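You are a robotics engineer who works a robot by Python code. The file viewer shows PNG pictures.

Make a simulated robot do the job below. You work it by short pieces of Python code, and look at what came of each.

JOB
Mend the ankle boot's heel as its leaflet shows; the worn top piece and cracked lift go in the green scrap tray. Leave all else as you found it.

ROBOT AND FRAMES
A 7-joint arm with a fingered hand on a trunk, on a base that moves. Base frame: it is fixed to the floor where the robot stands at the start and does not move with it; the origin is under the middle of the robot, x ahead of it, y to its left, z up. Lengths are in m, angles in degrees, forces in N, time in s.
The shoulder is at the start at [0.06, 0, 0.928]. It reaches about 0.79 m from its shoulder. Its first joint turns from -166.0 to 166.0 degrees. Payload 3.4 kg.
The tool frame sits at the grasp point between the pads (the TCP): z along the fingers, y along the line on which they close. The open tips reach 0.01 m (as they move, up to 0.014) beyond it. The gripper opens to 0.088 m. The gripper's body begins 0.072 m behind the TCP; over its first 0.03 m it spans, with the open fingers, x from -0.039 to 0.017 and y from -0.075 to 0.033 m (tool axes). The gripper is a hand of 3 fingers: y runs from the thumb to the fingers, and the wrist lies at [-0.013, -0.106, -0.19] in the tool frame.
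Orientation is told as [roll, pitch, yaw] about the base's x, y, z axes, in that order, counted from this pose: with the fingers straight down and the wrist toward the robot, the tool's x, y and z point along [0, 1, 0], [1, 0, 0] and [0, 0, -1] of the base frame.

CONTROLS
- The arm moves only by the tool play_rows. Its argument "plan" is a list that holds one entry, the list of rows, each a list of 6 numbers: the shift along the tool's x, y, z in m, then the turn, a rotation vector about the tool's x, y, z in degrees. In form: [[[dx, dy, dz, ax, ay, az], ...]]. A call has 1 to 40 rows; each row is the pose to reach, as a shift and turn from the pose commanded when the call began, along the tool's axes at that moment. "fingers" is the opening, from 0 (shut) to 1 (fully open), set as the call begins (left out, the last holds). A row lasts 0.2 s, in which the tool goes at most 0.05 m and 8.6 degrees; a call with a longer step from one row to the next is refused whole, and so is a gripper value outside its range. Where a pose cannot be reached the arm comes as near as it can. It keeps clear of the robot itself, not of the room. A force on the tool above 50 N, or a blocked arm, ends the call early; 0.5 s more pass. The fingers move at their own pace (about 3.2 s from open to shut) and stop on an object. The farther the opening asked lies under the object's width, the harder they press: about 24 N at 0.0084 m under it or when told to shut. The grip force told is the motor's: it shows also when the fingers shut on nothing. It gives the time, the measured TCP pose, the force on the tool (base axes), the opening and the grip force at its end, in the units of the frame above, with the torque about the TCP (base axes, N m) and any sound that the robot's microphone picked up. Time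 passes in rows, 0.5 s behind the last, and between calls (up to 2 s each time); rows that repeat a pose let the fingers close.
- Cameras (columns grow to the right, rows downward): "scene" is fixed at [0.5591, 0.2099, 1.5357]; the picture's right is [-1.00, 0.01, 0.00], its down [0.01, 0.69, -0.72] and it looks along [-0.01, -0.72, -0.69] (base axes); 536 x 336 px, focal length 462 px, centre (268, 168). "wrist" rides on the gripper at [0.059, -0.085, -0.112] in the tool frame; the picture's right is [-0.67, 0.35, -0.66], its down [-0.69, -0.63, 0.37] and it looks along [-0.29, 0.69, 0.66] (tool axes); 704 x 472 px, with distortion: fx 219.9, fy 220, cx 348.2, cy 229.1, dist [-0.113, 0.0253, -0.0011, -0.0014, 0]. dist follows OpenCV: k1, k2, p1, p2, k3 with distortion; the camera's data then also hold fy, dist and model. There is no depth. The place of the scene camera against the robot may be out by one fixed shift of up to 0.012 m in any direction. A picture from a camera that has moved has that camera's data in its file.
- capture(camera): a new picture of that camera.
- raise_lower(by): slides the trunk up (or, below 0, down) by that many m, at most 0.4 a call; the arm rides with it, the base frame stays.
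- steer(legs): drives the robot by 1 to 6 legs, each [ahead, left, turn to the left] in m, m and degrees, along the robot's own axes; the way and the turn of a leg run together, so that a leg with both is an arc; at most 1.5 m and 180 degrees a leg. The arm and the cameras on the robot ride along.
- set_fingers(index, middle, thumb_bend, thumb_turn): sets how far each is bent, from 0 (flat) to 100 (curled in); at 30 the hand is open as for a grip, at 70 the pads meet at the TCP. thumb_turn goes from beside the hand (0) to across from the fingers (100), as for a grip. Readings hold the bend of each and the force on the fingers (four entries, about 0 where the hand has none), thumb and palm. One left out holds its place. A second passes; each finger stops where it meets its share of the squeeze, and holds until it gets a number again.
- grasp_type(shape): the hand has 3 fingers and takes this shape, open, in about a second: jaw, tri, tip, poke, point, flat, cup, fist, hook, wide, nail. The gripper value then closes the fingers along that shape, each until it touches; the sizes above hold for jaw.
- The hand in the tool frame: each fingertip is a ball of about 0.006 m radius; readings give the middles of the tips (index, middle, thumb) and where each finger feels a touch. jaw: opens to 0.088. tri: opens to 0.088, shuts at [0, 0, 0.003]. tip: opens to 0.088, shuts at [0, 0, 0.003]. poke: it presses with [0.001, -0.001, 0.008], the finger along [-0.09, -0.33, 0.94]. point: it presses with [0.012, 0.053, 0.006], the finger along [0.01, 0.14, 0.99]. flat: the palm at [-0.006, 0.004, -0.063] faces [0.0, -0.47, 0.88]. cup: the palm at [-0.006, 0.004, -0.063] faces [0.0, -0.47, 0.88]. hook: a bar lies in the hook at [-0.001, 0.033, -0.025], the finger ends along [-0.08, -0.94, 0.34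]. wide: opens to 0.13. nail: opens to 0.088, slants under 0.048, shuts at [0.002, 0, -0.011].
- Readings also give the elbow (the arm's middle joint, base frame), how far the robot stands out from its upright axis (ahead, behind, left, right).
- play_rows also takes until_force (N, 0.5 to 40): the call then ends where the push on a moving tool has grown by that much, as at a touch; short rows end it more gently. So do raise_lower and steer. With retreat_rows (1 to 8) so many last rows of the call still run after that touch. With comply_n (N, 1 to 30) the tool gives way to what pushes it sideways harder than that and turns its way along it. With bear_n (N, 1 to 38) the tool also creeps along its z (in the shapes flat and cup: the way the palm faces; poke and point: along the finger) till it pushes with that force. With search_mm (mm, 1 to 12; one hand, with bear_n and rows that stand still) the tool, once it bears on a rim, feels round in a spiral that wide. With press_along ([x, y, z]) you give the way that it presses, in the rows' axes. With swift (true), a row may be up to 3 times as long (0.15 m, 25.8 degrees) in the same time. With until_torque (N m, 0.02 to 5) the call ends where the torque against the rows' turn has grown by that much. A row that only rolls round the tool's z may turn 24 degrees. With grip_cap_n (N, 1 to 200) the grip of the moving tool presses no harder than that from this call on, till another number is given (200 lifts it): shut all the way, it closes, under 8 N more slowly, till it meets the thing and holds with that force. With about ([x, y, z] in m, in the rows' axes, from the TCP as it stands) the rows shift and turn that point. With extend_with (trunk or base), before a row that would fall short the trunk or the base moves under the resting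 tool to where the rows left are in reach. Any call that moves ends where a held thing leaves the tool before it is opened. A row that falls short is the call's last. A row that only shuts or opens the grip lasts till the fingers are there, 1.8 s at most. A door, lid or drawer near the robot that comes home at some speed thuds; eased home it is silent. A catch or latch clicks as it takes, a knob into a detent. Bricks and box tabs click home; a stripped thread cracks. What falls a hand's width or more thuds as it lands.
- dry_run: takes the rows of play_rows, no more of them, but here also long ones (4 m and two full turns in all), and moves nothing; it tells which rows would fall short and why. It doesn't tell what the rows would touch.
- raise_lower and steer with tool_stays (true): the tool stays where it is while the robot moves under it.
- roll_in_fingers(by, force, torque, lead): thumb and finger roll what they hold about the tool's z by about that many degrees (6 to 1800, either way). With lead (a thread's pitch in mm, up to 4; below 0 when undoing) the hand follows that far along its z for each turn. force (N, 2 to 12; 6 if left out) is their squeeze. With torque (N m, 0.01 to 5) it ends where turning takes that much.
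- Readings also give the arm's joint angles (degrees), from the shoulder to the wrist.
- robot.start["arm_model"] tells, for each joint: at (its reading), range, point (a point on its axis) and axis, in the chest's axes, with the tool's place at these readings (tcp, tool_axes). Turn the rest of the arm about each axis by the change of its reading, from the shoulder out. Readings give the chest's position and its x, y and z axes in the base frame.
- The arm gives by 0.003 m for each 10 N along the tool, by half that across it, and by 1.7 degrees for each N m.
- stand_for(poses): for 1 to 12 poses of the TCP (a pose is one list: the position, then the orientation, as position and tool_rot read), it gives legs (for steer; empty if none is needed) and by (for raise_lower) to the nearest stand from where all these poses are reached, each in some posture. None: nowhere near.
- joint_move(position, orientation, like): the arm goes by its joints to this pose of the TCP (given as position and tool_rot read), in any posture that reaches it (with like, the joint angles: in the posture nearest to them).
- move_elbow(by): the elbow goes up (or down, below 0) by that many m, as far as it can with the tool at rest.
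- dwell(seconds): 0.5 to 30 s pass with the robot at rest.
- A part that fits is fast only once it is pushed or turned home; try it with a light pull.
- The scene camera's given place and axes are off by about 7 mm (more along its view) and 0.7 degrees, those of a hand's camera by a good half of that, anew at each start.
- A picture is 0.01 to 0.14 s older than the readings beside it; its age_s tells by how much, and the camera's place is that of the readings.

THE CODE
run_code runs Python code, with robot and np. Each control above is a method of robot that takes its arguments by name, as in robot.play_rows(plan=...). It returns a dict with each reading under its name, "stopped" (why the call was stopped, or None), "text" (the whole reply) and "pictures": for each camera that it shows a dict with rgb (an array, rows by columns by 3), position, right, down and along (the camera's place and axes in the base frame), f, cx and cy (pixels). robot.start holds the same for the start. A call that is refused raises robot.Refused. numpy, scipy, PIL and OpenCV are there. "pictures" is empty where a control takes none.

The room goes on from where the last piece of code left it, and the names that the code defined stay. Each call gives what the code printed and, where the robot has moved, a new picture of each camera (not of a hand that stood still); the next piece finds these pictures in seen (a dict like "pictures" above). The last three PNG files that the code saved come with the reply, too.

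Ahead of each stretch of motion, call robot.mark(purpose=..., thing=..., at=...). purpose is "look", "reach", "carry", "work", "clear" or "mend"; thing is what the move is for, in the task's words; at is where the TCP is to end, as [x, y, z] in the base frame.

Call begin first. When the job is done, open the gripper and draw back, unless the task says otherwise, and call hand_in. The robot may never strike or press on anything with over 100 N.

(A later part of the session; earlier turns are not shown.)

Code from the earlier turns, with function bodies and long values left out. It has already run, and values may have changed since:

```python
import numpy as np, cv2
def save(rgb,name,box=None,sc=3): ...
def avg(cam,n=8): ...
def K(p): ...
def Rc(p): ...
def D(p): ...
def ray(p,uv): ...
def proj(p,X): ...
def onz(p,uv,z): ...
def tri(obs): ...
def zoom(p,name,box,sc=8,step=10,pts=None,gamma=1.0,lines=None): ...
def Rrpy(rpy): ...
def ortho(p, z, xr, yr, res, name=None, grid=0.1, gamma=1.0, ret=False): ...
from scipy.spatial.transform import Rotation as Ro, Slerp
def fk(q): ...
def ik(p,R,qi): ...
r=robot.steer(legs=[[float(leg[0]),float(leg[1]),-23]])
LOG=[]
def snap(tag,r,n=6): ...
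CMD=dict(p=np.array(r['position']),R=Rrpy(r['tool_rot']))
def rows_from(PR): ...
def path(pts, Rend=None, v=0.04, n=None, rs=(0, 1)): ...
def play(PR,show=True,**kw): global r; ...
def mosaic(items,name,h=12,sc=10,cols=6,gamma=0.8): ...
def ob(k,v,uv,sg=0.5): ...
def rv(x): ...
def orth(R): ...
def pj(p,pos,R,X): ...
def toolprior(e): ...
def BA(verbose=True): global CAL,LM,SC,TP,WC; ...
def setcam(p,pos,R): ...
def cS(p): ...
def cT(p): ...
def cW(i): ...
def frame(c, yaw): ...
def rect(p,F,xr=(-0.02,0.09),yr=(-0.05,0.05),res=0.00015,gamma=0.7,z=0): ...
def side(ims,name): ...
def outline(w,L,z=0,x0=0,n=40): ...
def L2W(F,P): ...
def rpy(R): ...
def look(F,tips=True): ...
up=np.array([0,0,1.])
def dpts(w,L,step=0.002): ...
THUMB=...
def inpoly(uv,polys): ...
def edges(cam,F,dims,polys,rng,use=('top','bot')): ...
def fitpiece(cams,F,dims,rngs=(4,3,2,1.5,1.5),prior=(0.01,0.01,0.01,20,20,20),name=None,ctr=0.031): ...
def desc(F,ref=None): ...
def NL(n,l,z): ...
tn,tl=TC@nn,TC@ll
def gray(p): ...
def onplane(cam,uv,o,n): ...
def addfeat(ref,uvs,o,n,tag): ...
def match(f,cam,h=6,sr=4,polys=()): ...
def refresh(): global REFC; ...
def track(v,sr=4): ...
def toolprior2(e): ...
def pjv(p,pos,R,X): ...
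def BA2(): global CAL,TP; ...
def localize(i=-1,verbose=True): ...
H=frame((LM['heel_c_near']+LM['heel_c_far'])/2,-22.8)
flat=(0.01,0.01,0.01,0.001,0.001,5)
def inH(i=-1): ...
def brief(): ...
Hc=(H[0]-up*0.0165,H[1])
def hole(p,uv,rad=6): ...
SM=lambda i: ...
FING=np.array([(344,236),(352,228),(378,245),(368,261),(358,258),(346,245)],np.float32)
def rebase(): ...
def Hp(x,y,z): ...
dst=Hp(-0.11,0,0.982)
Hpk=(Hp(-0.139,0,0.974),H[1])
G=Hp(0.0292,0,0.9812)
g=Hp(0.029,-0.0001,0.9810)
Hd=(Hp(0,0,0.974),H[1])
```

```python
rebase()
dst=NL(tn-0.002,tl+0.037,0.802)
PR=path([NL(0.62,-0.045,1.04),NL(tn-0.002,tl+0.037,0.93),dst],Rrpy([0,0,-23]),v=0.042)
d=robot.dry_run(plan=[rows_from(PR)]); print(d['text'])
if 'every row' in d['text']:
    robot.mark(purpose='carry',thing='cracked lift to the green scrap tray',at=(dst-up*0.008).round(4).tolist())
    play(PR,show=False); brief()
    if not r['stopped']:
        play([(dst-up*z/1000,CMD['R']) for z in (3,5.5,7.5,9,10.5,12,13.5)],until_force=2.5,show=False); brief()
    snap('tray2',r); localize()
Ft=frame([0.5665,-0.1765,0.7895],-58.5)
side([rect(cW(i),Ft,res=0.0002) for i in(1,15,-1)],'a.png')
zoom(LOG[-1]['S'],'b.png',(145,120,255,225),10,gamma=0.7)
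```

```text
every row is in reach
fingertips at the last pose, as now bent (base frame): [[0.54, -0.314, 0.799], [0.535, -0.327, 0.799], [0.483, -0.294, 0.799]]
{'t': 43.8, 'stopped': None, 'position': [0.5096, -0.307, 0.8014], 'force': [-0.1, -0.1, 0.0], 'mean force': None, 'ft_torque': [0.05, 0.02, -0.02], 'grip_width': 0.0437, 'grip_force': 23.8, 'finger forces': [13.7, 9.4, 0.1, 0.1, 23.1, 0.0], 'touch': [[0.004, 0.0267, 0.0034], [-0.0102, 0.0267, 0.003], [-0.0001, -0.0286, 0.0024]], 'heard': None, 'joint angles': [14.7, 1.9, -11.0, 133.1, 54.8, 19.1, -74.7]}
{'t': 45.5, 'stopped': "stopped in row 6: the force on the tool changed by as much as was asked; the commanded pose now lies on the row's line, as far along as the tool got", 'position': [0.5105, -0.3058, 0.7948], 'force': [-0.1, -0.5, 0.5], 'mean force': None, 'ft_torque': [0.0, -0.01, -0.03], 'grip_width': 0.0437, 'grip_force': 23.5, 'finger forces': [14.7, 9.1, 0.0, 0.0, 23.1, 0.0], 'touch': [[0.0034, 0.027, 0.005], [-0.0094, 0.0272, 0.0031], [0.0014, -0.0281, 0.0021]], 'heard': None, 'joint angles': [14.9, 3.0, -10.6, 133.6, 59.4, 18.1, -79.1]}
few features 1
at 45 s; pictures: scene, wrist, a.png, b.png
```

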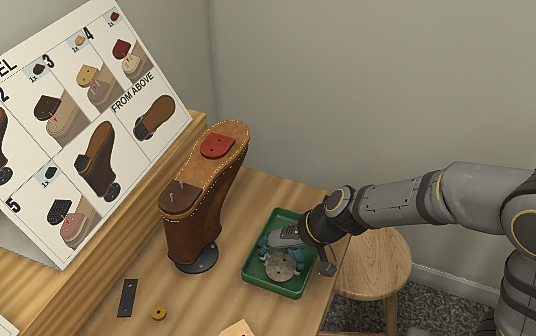

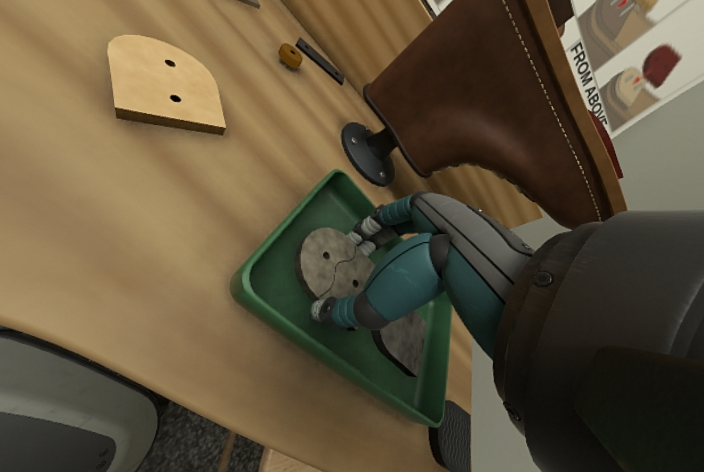

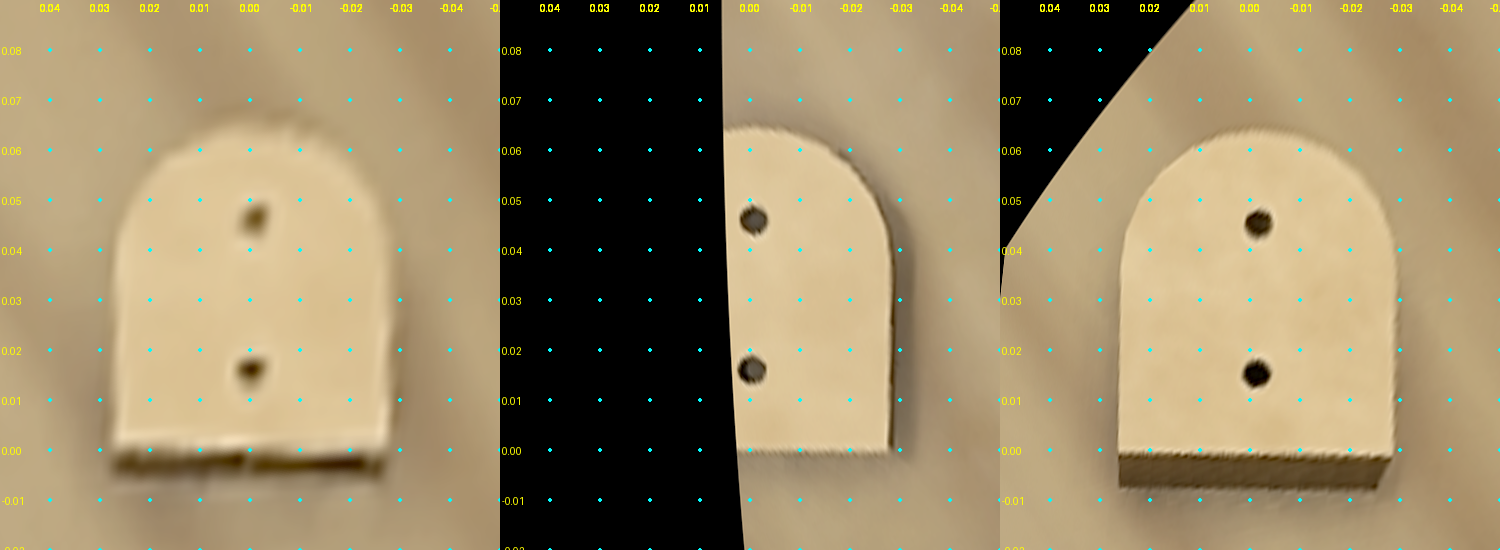

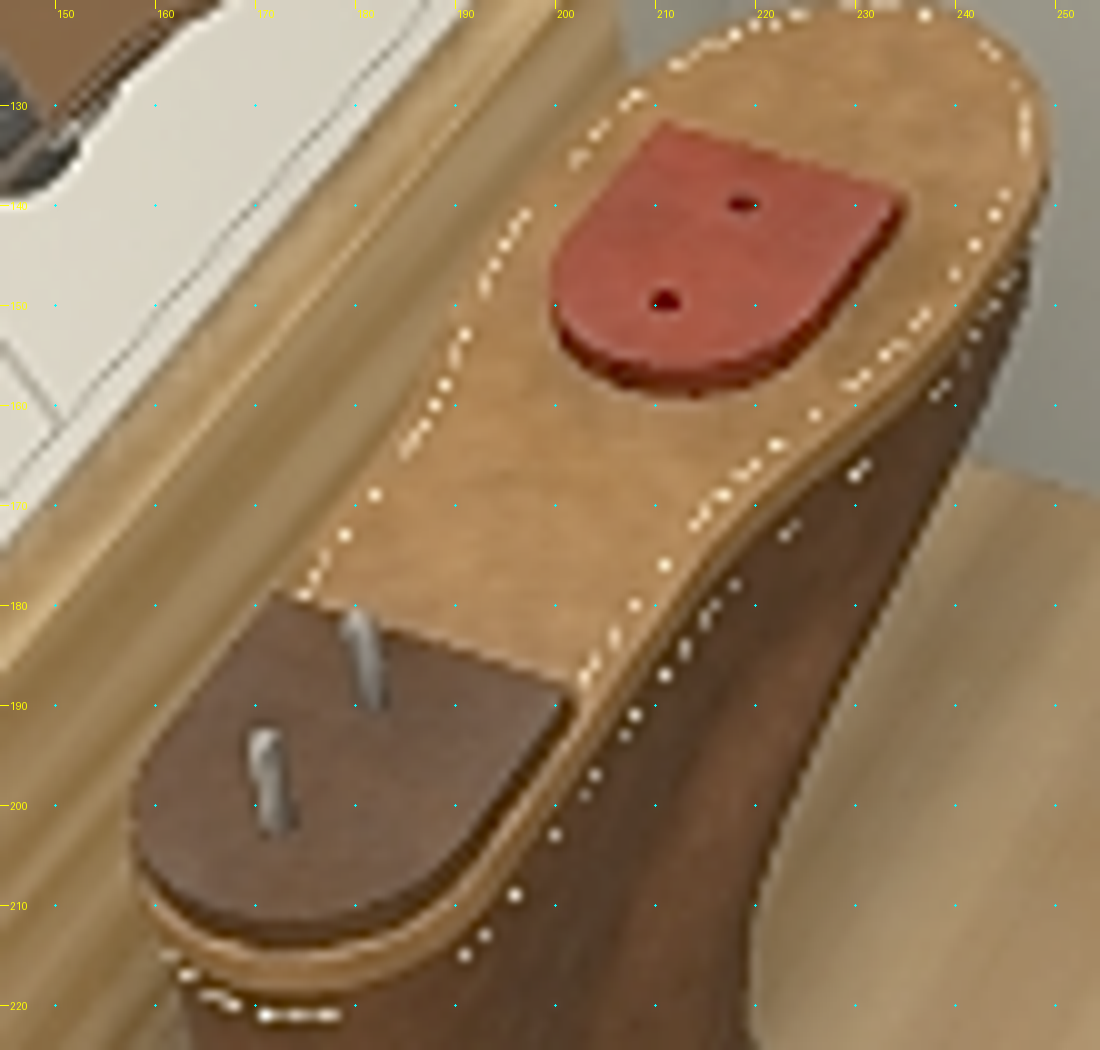

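```python
DN=(0.055,0.0645,0.008)
Ft=fitpiece([(cW(1),[],('top',)),(cW(15),[],('far',)),(cW(16),[],('top','bot'))],Ft,DN,prior=flat,rngs=(2,1.5,1.5)); print(Ft[0]); desc(Ft)
def simq(PR,q,show=True):
    c=np.array(r['chest position']); A=np.array(r['chest axes']).T; q=np.array(q,float); prev=(CMD['p'],CMD['R']); out=[]
    for p,R in PR:
        for a in np.linspace(0.1,1,10):
            pt=A.T@(prev[0]+(p-prev[0])*a-c); Rt=A.T@prev[1]@rv(a*Ro.from_matrix(prev[1].T@R).as_rotvec())
            def e(q):
                x,Rx,_=fk(q); return np.r_[x-pt,Ro.from_matrix(Rx@Rt.T).as_rotvec()*0.3]
            e0=e(q); J=np.array([(e(q+np.eye(7)[i]*0.01)-e0)/0.01 for i in range(7)]).T; q=q-np.linalg.pinv(J)@e0
        prev=(p,R); out.append(q.copy())
        if show: print(p.round(3),q.round(0))
    return out
yt=Ro.from_matrix(Ft[1]).as_euler('xyz',degrees=True)[2]-90
Gt=L2W(Ft,[0.029,0,0.007])[0]; rebase()
for hgt in(0.09,0.14):
    PR=path([CMD['p']+up*hgt,Gt+up*hgt,Gt],Rrpy([0,0,yt]),v=0.04,rs=(0.08,0.85)); print(hgt); simq(PR,r['joint angles'])
    print(robot.dry_run(plan=[rows_from(PR)])['text'])
```

```text
fit n [86, 23, 114] med px 0.18 d mm [-0.13 -1.57 -0.54] deg [-0.   -0.   -0.69] sd [0.07 0.05 0.08] [0.   0.   0.14]
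[ 0.56701683 -0.17758173  0.78895526]
  mid [ 593.64 -161.7   788.96] euler [-0.   -0.   30.81]
0.09
[ 0.51  -0.306  0.801] [ 15.   2. -11. 133.  56.  19. -75.]
[ 0.511 -0.304  0.819] [ 14.  -1. -11. 132.  46.  20. -65.]
[ 0.515 -0.298  0.845] [ 15.  -6.  -7. 132.  29.  21. -41.]
[ 0.525 -0.28   0.87 ] [ 20. -10.   4. 131.  11.  23. -15.]
[ 0.542 -0.251  0.884] [ 26. -13.  18. 131.  -3.  26.  12.]
[ 0.56  -0.218  0.884] [ 32. -14.  33. 129. -16.  29.  37.]
[ 0.577 -0.188  0.871] [ 38. -10.  48. 128. -29.  33.  61.]
[ 0.587 -0.171  0.846] [ 41.  -2.  58. 127. -45.  39.  85.]
[ 0.591 -0.164  0.82 ] [ 38.   6.  59. 127. -58.  43.  99.]
[ 0.592 -0.163  0.802] [ 35.  11.  58. 128. -65.  44. 105.]
[ 0.592 -0.163  0.796] [ 34.  12.  57. 129. -68.  44. 107.]
every row is in reach
fingertips at the last pose, as now bent (base frame): [[0.612, -0.187, 0.792], [0.6, -0.194, 0.792], [0.577, -0.135, 0.793]]
0.14
[ 0.51  -0.306  0.8  ] [ 15.   2. -11. 133.  56.  19. -76.]
[ 0.511 -0.306  0.815] [ 14.  -0. -11. 133.  48.  20. -68.]
[ 0.511 -0.304  0.838] [ 15.  -4. -10. 131.  36.  22. -53.]
[ 0.514 -0.299  0.867] [ 17.  -8.  -5. 130.  23.  24. -35.]
[ 0.52  -0.289  0.899] [ 21. -12.   2. 128.  12.  29. -17.]
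[ 0.533 -0.267  0.926] [ 24. -16.  11. 125.   3.  33.   1.]
[ 0.551 -0.235  0.935] [ 27. -17.  22. 124.  -5.  37.  19.]
[ 0.569 -0.202  0.926] [ 31. -16.  34. 123. -13.  39.  38.]
[ 0.582 -0.18   0.9  ] [ 35. -13.  46. 124. -23.  39.  56.]
[ 0.588 -0.169  0.868] [ 40.  -6.  56. 125. -37.  40.  76.]
[ 0.591 -0.165  0.839] [ 40.   2.  60. 126. -51.  42.  91.]
[ 0.592 -0.163  0.816] [ 38.   7.  60. 128. -60.  43. 101.]
[ 0.592 -0.163  0.801] [ 36.  11.  58. 128. -66.  44. 106.]
[ 0.592 -0.163  0.796] [ 35.  12.  57. 129. -68.  44. 107.]
every row is in reach
fingertips at the last pose, as now bent (base frame): [[0.612, -0.187, 0.792], [0.6, -0.194, 0.792], [0.577, -0.135, 0.793]]
at 45 s; pictures: scene, wrist
```

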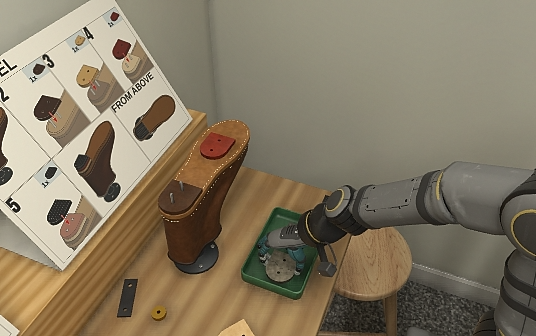

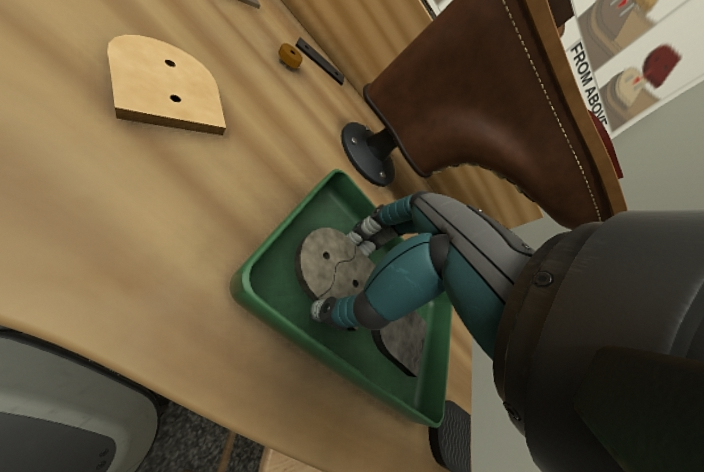

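```python
robot.mark(purpose='clear',thing='cracked lift',at=CMD['p'].round(4).tolist())
play([(CMD['p'],CMD['R'])]*2,fingers=0.79,show=False); brief()
if r['grip_width']>0.062:
    Gt=L2W(Ft,[0.029,0.0005,0.007])[0]
    robot.mark(purpose='reach',thing='new tan lift',at=(Gt-up*0.006).round(4).tolist())
    play(path([CMD['p']+up*0.10,Gt+up*0.10,Gt],Rrpy([0,0,yt]),n=13,rs=(0.08,0.85)),show=False); brief()
    snap('at_tan',r); localize(); look(Ft)
```

```text
{'t': 47.1, 'stopped': None, 'position': [0.5106, -0.3058, 0.7949], 'force': [0.5, 0.5, 1.0], 'mean force': [-0.12, -0.12, 0.33], 'ft_torque': [-0.05, 0.0, -0.01], 'grip_width': 0.0697, 'grip_force': 0.0, 'finger forces': [0.1, 0.8, 0.0, 0.1, 0.0, 0.1], 'touch': [None, [-0.0074, 0.0431, 0.0097], None], 'heard': None, 'joint angles': [14.9, 3.1, -10.6, 133.5, 59.2, 18.1, -79.0]}
{'t': 50.2, 'stopped': None, 'position': [0.5931, -0.1627, 0.794], 'force': [1.1, -0.3, 0.2], 'mean force': None, 'ft_torque': [0.05, 0.01, 0.01], 'grip_width': 0.0693, 'grip_force': 0.1, 'finger forces': [0.1, 0.0, 0.0, 0.1, 0.0, 0.1], 'touch': None, 'heard': None, 'joint angles': [31.5, 12.2, 54.3, 128.3, -67.7, 43.9, 107.7]}
few features 5
tool [ 0.5933 -0.1628  0.7947] [ -0.02  -0.23 -59.26] tips in piece frame [[0.0345, -0.0417, 0.0034], [0.0207, -0.0426, 0.0028], [0.0296, 0.0407, 0.0039]]
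at 50 s; pictures: scene, wrist, a.png, c.png
```

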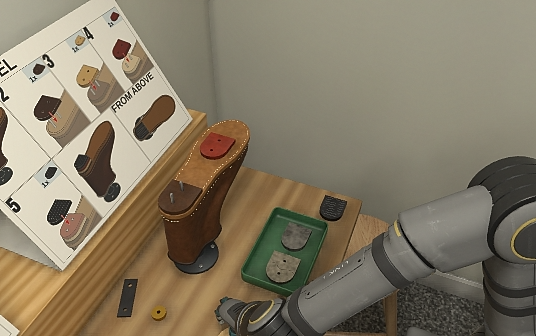

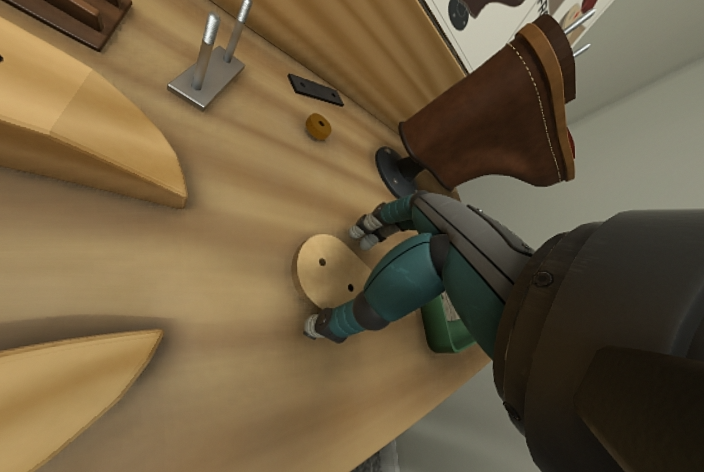

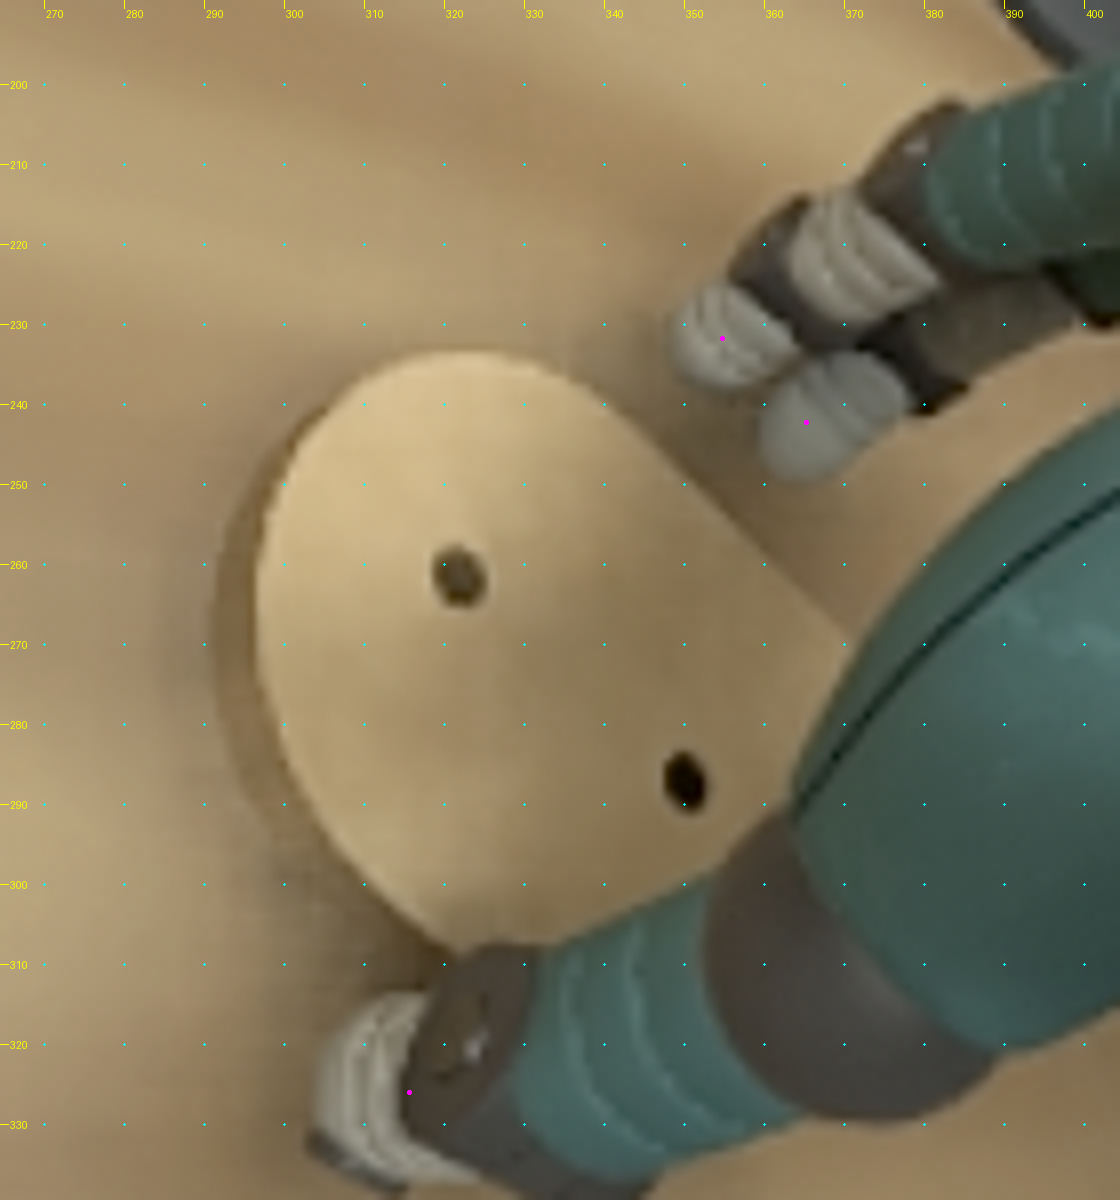

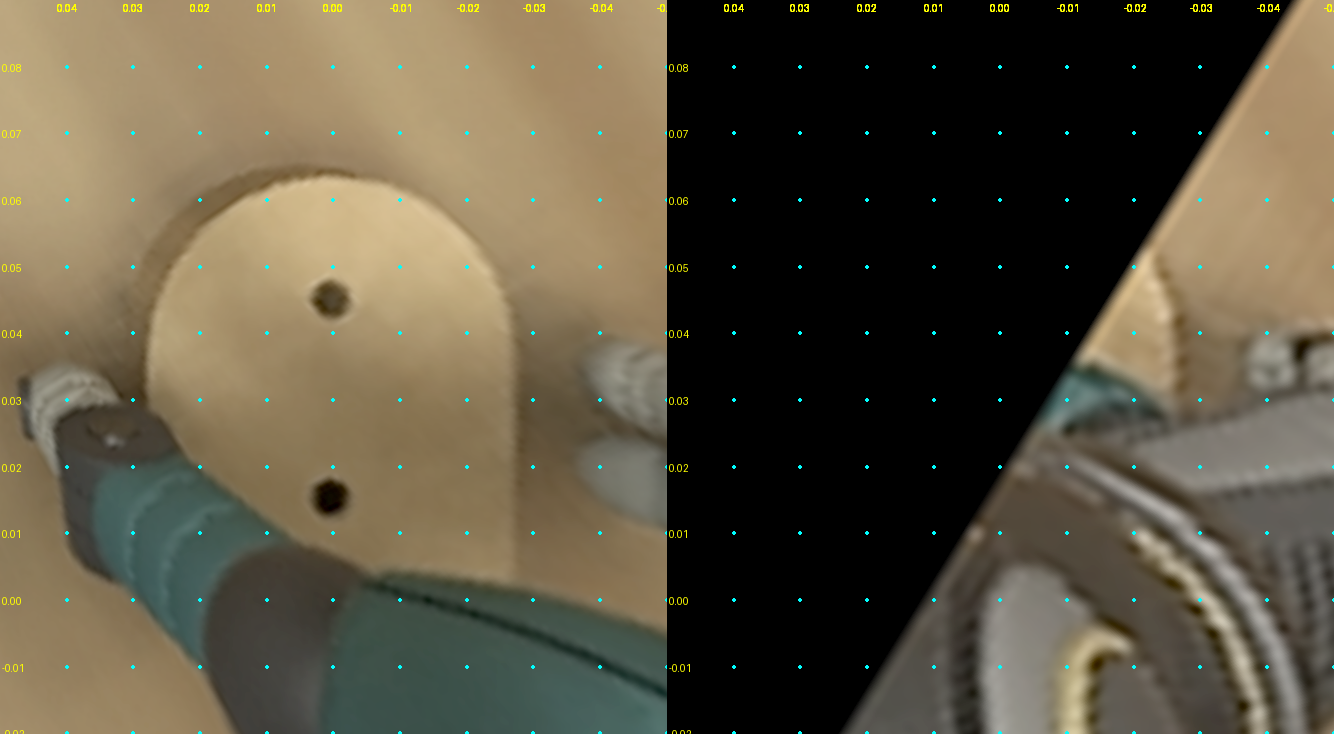

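```python
rebase()
g=CMD['p']+Ft[1]@[-0.0015,0.001,0]; g[2]=0.7888; R_=Rrpy([0,0,yt])
play(path([g],R_,n=3),until_force=6,show=False); brief()
snap('low_tan',r); localize()
Rpt=np.array([[1,0,0],[0,-1,0],[0,0,-1.]])
def inhand(i,dims,x=0.029,z=0.0,prior=(0.01,0.01,0.01,0.001,0.001,5),name=None,masks=None,use=('top','bot'),rngs=(4,3,2,1.5,1.5)):
    F=fitpiece([(cT(LOG[i]['W']),masks or [THUMB,THUMB+[-4,2],FING],use)],(np.array([-x,0,z]),Rpt),dims,prior=prior,name=name,rngs=rngs); desc(F,(np.zeros(3),Rpt)); return F
_=inhand(-1,DN,name='b.png'); _=inhand(14,DN); _=inhand(15,DN); _=inhand(13,DN)
```

```text
{'t': 51.2, 'stopped': None, 'position': [0.5914, -0.1618, 0.7888], 'force': [-0.1, -0.7, 1.9], 'mean force': None, 'ft_torque': [-0.09, -0.03, -0.03], 'grip_width': 0.0693, 'grip_force': 0.0, 'finger forces': [0.0, 2.3, 0.1, 0.1, 0.1, 0.0], 'touch': [None, [-0.0081, 0.0424, 0.0099], None], 'heard': None, 'joint angles': [31.1, 12.5, 53.8, 129.0, -69.1, 43.6, 109.2]}
few features 4
fit n [57] med px 0.18 d mm [-0.13 -0.25 -2.22] deg [-0.    0.   -0.08] sd [0.13 0.44 0.59] [0. 0. 1.]
  mid [ 1.87 -0.25 -2.22] euler [-0.    0.   -0.08]
fit n [59] med px 0.11 d mm [ 0.16 -0.91  0.66] deg [0.   0.   6.38] sd [0.12 0.41 0.56] [0.   0.   0.68]
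  mid [ 2.16 -0.91  0.66] euler [0.   0.   6.38]
fit n [54] med px 0.1 d mm [0.02 0.15 0.98] deg [-0.    0.    0.12] sd [0.15 0.47 0.64] [0.   0.   1.12]
  mid [2.02 0.15 0.98] euler [-0.    0.    0.12]
fit n [60] med px 0.1 d mm [ 0.52 -2.09 -1.55] deg [ 0.  -0.   7.9] sd [0.12 0.41 0.56] [0.   0.   0.75]
  mid [ 2.52 -2.09 -1.55] euler [ 0.  -0.   7.9]
at 51 s; pictures: scene, wrist, b.png
```

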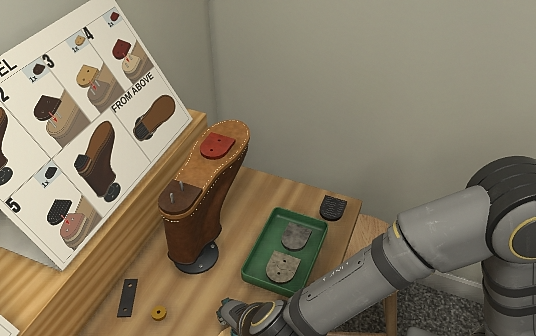

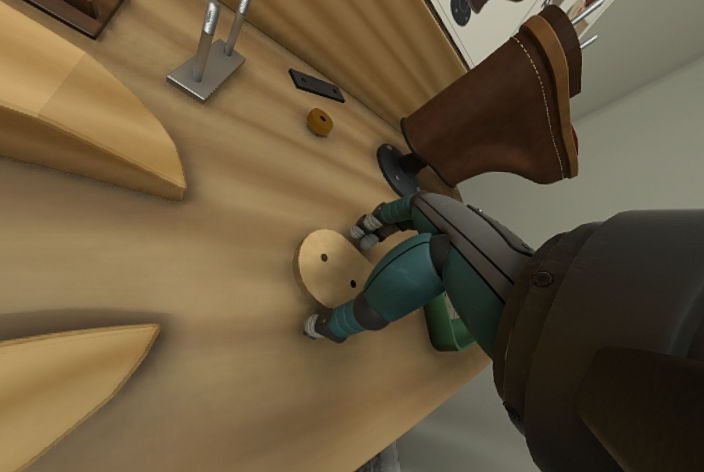

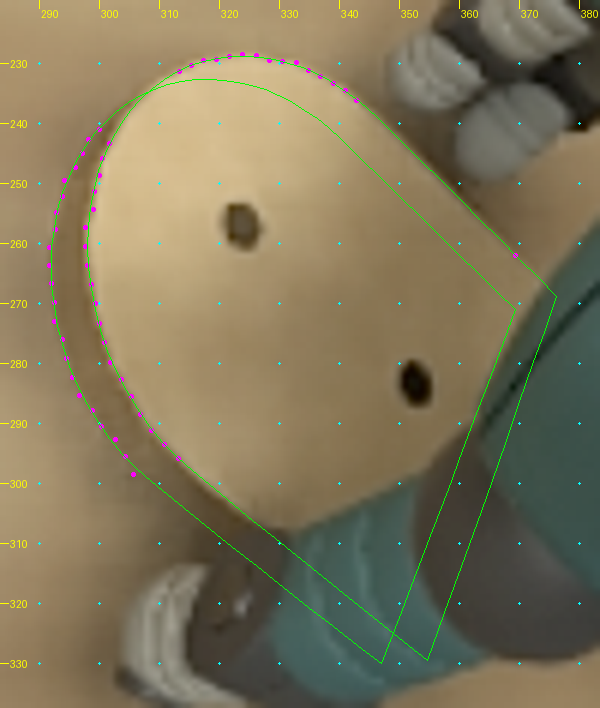

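```python
g=CMD['p']-up*0.0015
play([(g,CMD['R'])]*7,fingers=0.38,show=False); brief(); print(r['fingertips'])
snap('grip_tan',r); localize(); _=inhand(-1,DN,name='b.png')
print([hole(LOG[-1]['W'],u) for u in((325,256.5),(354,283))],[hole(LOG[15]['W'],u) for u in((325,256.5),(354,283))])
zoom(LOG[-1]['W'],'a.png',(265,190,405,340),8,gamma=0.7)
```

```text
{'t': 52.6, 'stopped': None, 'position': [0.5917, -0.1616, 0.7886], 'force': [0.6, 0.3, 5.8], 'mean force': [0.41, 0.04, 6.15], 'ft_torque': [-0.17, -0.1, 0.02], 'grip_width': 0.0443, 'grip_force': 24.3, 'finger forces': [19.4, 10.2, 0.1, 0.0, 24.3, 0.0], 'touch': [[0.0052, 0.0278, 0.0045], [-0.0088, 0.0291, 0.0045], [0.0001, -0.0276, 0.0031]], 'heard': None, 'joint angles': [31.1, 12.7, 53.7, 128.8, -68.9, 43.7, 108.9]}
[[0.0054, 0.0301, 0.0026], [-0.0093, 0.0312, 0.0042], [-0.0001, -0.0309, 0.0019]]
few features 5
fit n [55] med px 0.12 d mm [-0.66 -0.55 -1.02] deg [-0.   -0.   -1.19] sd [0.14 0.48 0.63] [0.  0.  1.1]
  mid [ 1.34 -0.55 -1.02] euler [-0.   -0.   -1.19]
[array([325.39142088, 256.71153081]), array([354.05352841, 283.1128421 ])] [array([325.95731444, 255.90343585]), array([355.33342178, 282.97511545])]
at 53 s; pictures: scene, wrist, b.png, a.png
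```

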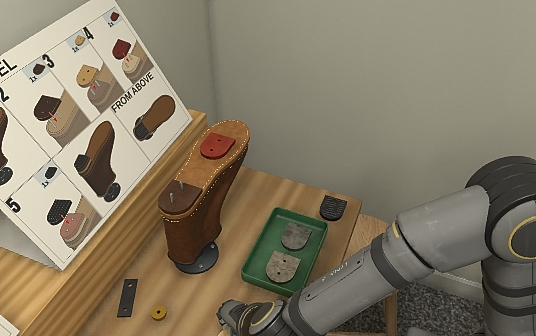

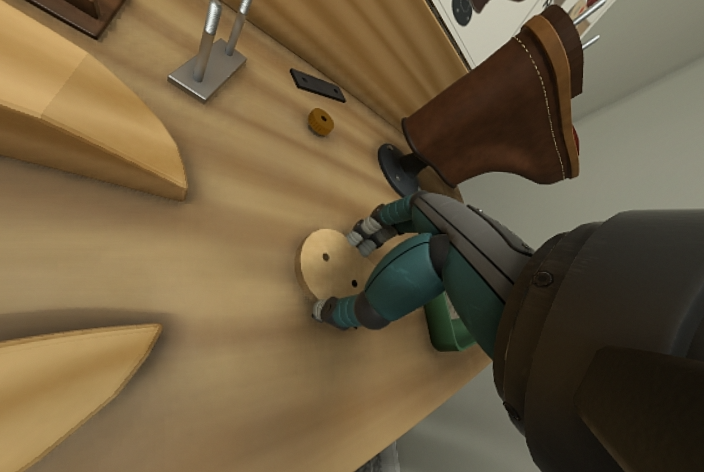

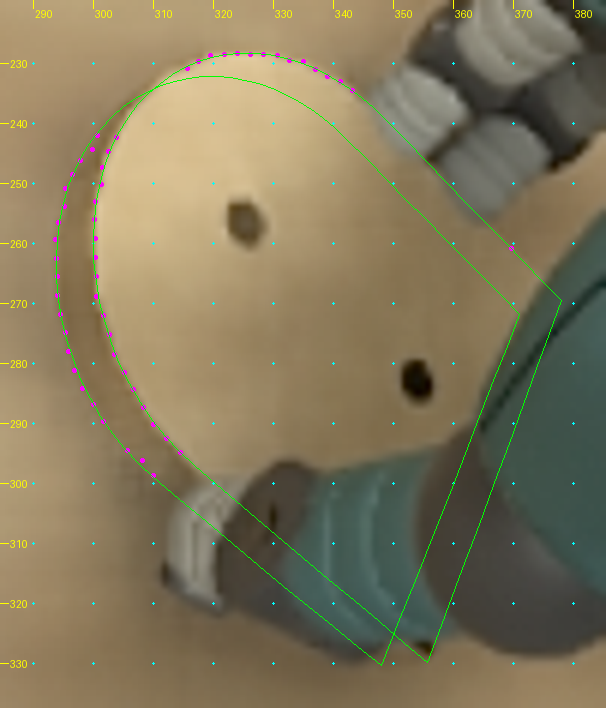

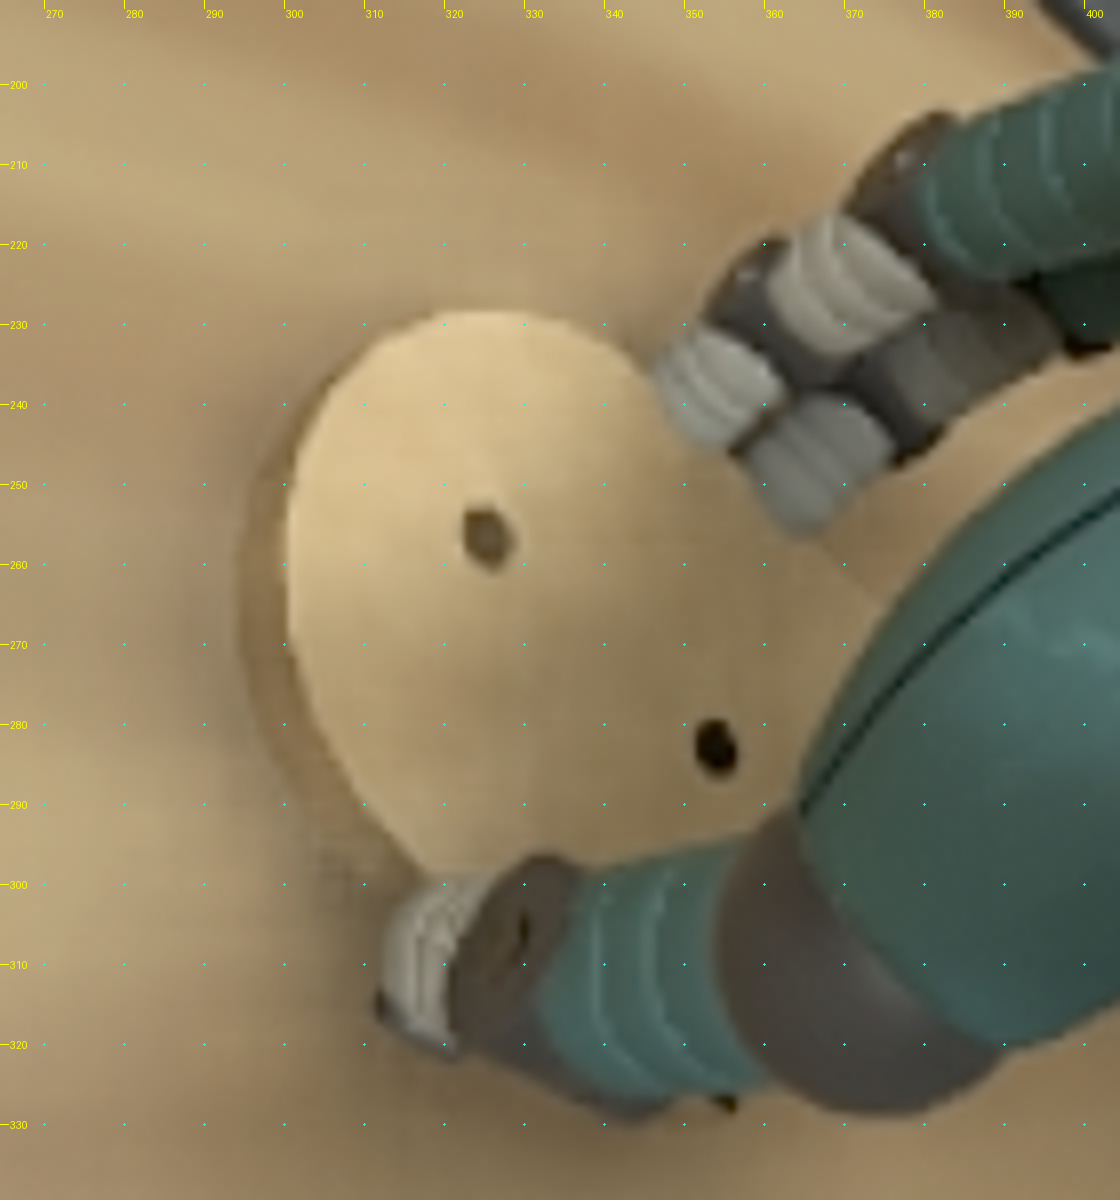

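```python
hov=Hp(0.0295,0,1.012)
robot.mark(purpose='carry',thing='new tan lift to the heel pins',at=hov.round(4).tolist())
p0=CMD['p'].copy()
play([(p0+up*z/1000,CMD['R']) for z in (3,9,18)],show=False); brief()
snap('lift_tan',r,3); localize(); hh=np.array([hole(LOG[-1]['W'],u) for u in((325,256.5),(354,283))]); print(hh)
zoom(LOG[-1]['W'],'a.png',(265,190,405,340),8,gamma=0.7)
if not r['stopped'] and r['grip_force']>18 and np.abs(hh-[[325.4,256.7],[354,283.1]]).max()<2.2:
    PR=path([CMD['p']+up*0.2,hov+up*0.05+H[1]@[0.02,0.02,0],hov],Rrpy([0,0,-22.8]),v=0.042,rs=(0.05,0.9))
    d=robot.dry_run(plan=[rows_from(PR)]); print(d['text']); print([((p-H[0])@H[1]).round(3).tolist() for p,_ in PR])
    if 'every row' in d['text']:
        play(PR,show=False); brief(); snap('hover_tan',r); localize(); print(inH()); look((Hp(0,0,TP[-1][0][2]-0.001),H[1]))
```

```text
{'t': 53.7, 'stopped': None, 'position': [0.5903, -0.1618, 0.8042], 'force': [-0.4, -0.3, 0.9], 'mean force': None, 'ft_torque': [-0.03, -0.01, -0.03], 'grip_width': 0.0436, 'grip_force': 24.2, 'finger forces': [16.1, 7.7, 0.0, 0.0, 23.9, 0.0], 'touch': [[0.0049, 0.0283, 0.0027], [-0.0092, 0.0285, 0.0029], [-0.0002, -0.0276, 0.0019]], 'heard': None, 'joint angles': [33.0, 9.2, 55.1, 128.1, -62.9, 43.0, 103.4]}
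few features 5
[[325.00376012 256.3583889 ]
 [353.76274392 282.62496039]]
every row is in reach
fingertips at the last pose, as now bent (base frame): [[0.716, -0.33, 1.008], [0.711, -0.343, 1.008], [0.657, -0.31, 1.01]]
[[0.14, 0.148, -0.188], [0.14, 0.148, -0.172], [0.139, 0.148, -0.149], [0.138, 0.146, -0.119], [0.135, 0.142, -0.084], [0.13, 0.135, -0.047], [0.122, 0.123, -0.01], [0.108, 0.104, 0.021], [0.089, 0.076, 0.039], [0.069, 0.048, 0.045], [0.051, 0.025, 0.042], [0.038, 0.009, 0.03], [0.031, 0.002, 0.018], [0.029, -0.0, 0.013]]
{'t': 57.0, 'stopped': None, 'position': [0.6858, -0.322, 1.0107], 'force': [-0.1, 0.4, -0.6], 'mean force': None, 'ft_torque': [0.01, 0.01, 0.0], 'grip_width': 0.0437, 'grip_force': 24.2, 'finger forces': [15.9, 7.5, 0.0, 0.0, 23.4, 0.1], 'touch': [[0.005, 0.0271, 0.0029], [-0.0093, 0.0287, 0.0035], [0.0013, -0.0274, 0.0032]], 'heard': None, 'joint angles': [29.7, 22.2, 29.0, 68.6, -8.1, 55.3, -4.0]}
loc 21 [ 0.6853 -0.3224  1.0113] [  0.04   0.41 -22.66] n 64 res 0.03 vs reading [-0.2  0.3  0.4]
[28.77  0.14 12.78]
tool [ 0.6853 -0.3224  1.0113] [  0.04   0.41 -22.66] tips in piece frame [[0.0339, -0.0307, -0.0024], [0.0195, -0.031, -0.0034], [0.0304, 0.0316, -0.0012]]
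at 57 s; pictures: scene, wrist, a.png, b.png, c.png
```

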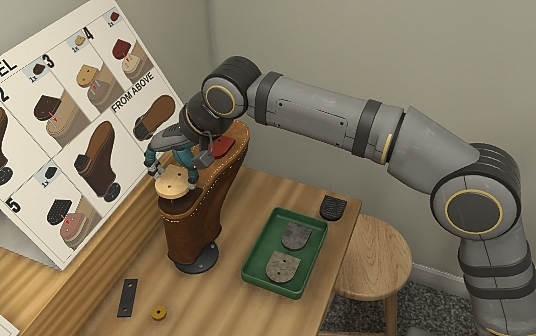

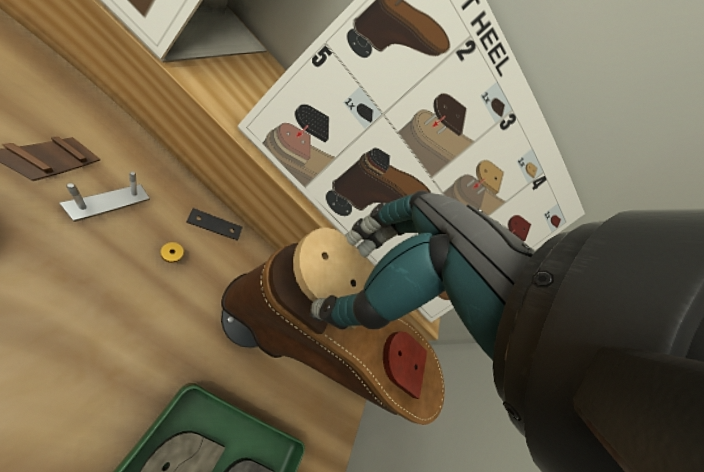

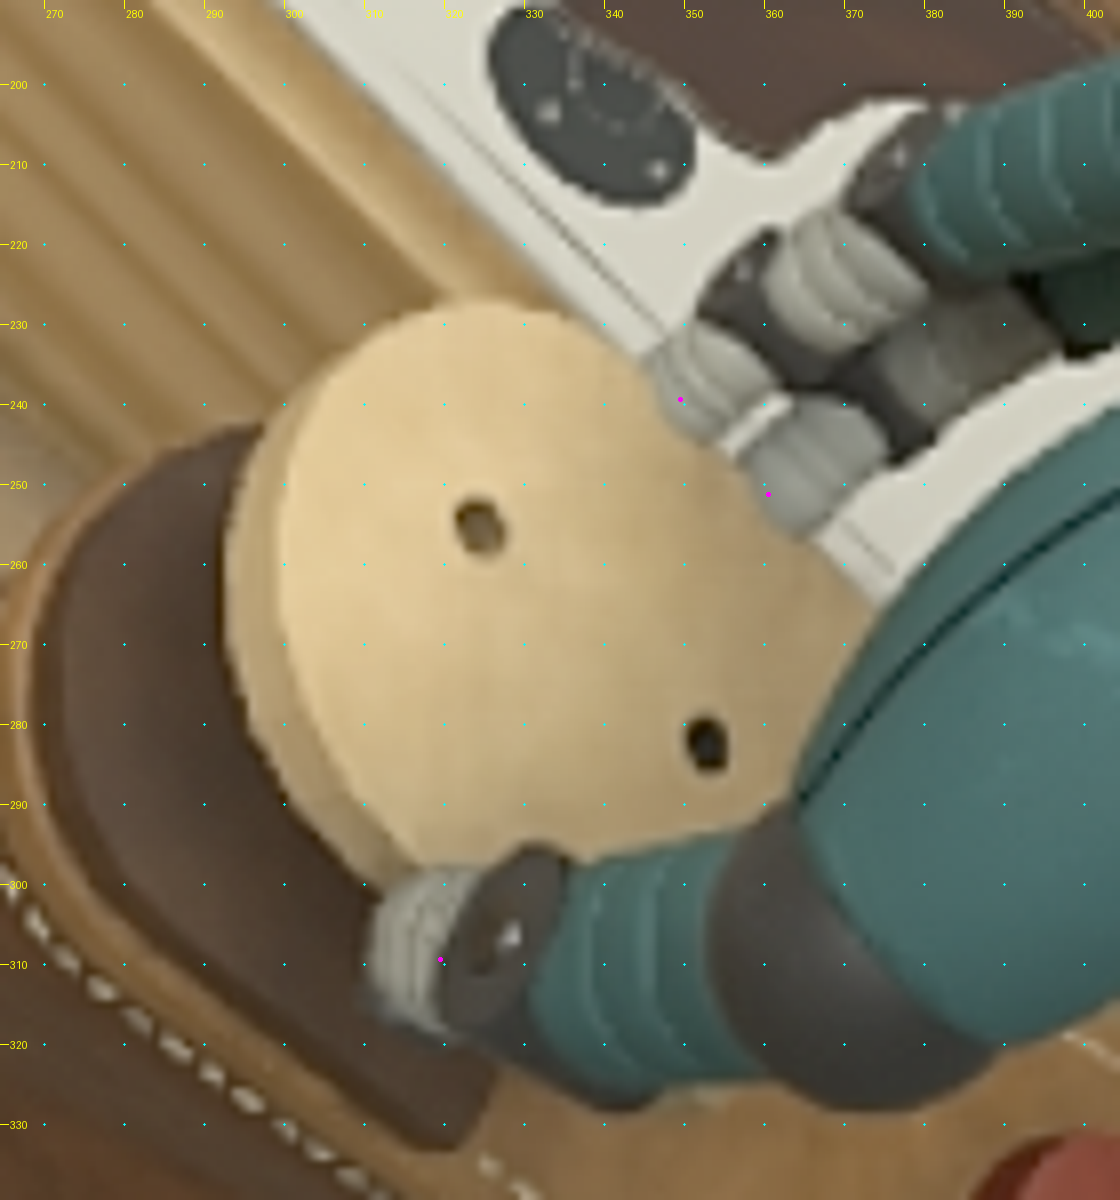

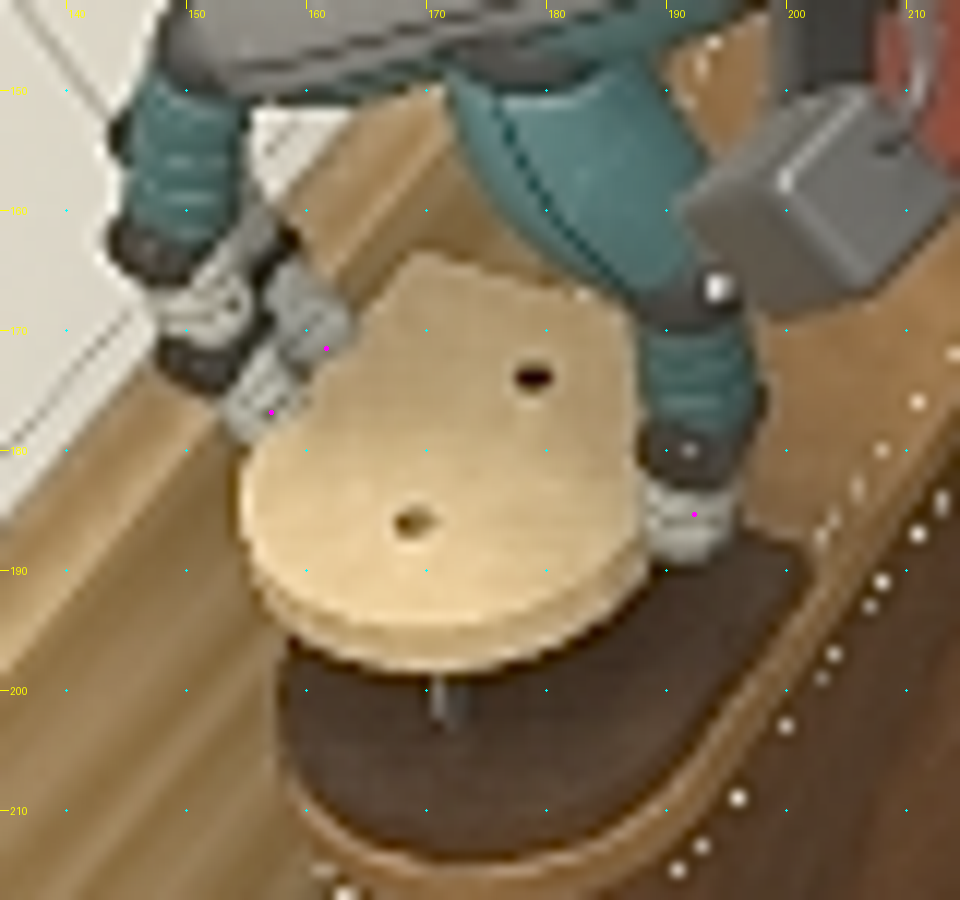

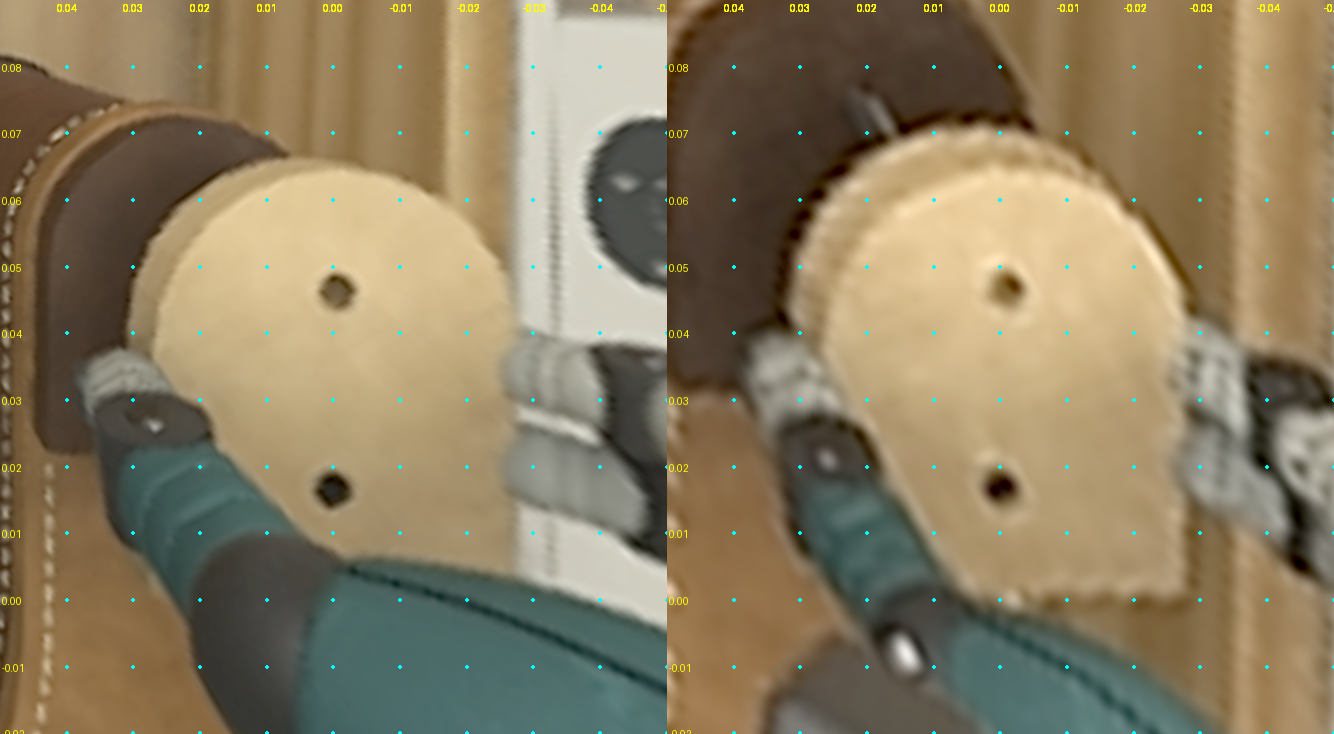

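```python
Fi=fitpiece([(cW(21),[THUMB,FING],('top','bot')),(cS(LOG[21]['S']),SM(21),('top','bot'))],(Hp(0,0,1.0103),H[1]),DN,rngs=(2,1.5,1.5),name='a.png'); desc(Fi,H)
F15=fitpiece([(cW(15),[THUMB,FING],('top','bot')),(cS(LOG[15]['S']),SM(15),('top','bot'))],(Hp(0,-0.001,1.0172),H[1]),DN,rngs=(2,1.5,1.5)); desc(F15,H)
F14=fitpiece([(cW(14),[THUMB,FING],('top','bot')),(cS(LOG[14]['S']),SM(14),('top','bot'))],(Hp(0,0,0.982),H[1]),DN,rngs=(1.5,1.5)); desc(F14,H)
def holes(i,F):
    out=[]
    for x in(0.046,0.016):
        X=L2W(F,[x,0,0]); w=cW(i); sc=cS(LOG[i]['S']); a=hole(w,proj(w,X)[0]); b=hole(sc,proj(sc,X)[0],3.5)
        T,e=tri([(w,a),(sc,b)]); Q=onplane(w,a,F[0],F[1][:,2])[0]; out.append(Q)
        print('  hole tri',((T-H[0])@H[1]*1e3).round(2),'on plane',((Q-H[0])@H[1]*1e3).round(2))
    return np.array(out)
holes(21,Fi); holes(15,F15)
# pins seen on upright planes facing the camera
ims=[]
for i in(12,13):
  for x in(0.046,0.016):
    c=cW(i); o=Hp(x,0,0.982); d=c['position']-o; d[2]=0; d/=np.linalg.norm(d); R_=np.array([up,np.cross(d,up),d]).T
    im=ortho(setcam(c,R_.T@(c['position']-o),R_.T@Rc(c)),0,(-0.008,0.02),(-0.008,0.008),0.00005,grid=0.002,gamma=0.8); ims.append(im); print(i,x,'left dir in H',(np.cross(d,up)@H[1]).round(2))
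side(ims,'b.png')
side([rect(cW(i),(Hp(0,0,0.982),H[1]),(-0.01,0.075),(-0.035,0.035),0.0001) for i in(12,14)],'c.png')
```

```text
fit n [59, 89] med px 0.11 d mm [ 0.07 -0.87 -0.71] deg [ 0.17 -0.9  -0.31] sd [0.12 0.18 0.29] [0.4  0.34 0.56]
  mid [31.07 -0.87 11.07] euler [ 0.17 -0.9  -0.31]
fit n [55, 78] med px 0.18 d mm [ 0.37 -0.27  0.16] deg [-0.48  1.45  0.99] sd [0.14 0.23 0.38] [0.42 0.47 0.62]
  mid [31.37 -1.27 18.84] euler [-0.47  1.45  0.98]
fit n [58, 83] med px 0.17 d mm [-0.26 -1.02 -0.73] deg [-0.41  0.75 -1.42] sd [0.13 0.23 0.38] [0.39 0.45 0.76]
  mid [ 30.74  -1.02 -17.25] euler [-0.42  0.74 -1.43]
  hole tri [45.88 -1.51 10.59] on plane [46.17 -0.92 11.31]
  hole tri [15.65 -0.97 10.26] on plane [16.01 -0.57 10.84]
  hole tri [46.42 -1.52 18.04] on plane [46.59 -1.18 18.45]
  hole tri [16.14 -1.16 18.38] on plane [16.8  -0.37 19.2 ]
12 0.046 left dir in H [0.68 0.73 0.  ]
12 0.016 left dir in H [0.81 0.59 0.  ]
13 0.046 left dir in H [ 0.89 -0.46  0.  ]
13 0.016 left dir in H [ 0.76 -0.65  0.  ]
at 57 s; pictures: a.png, b.png, c.png
```

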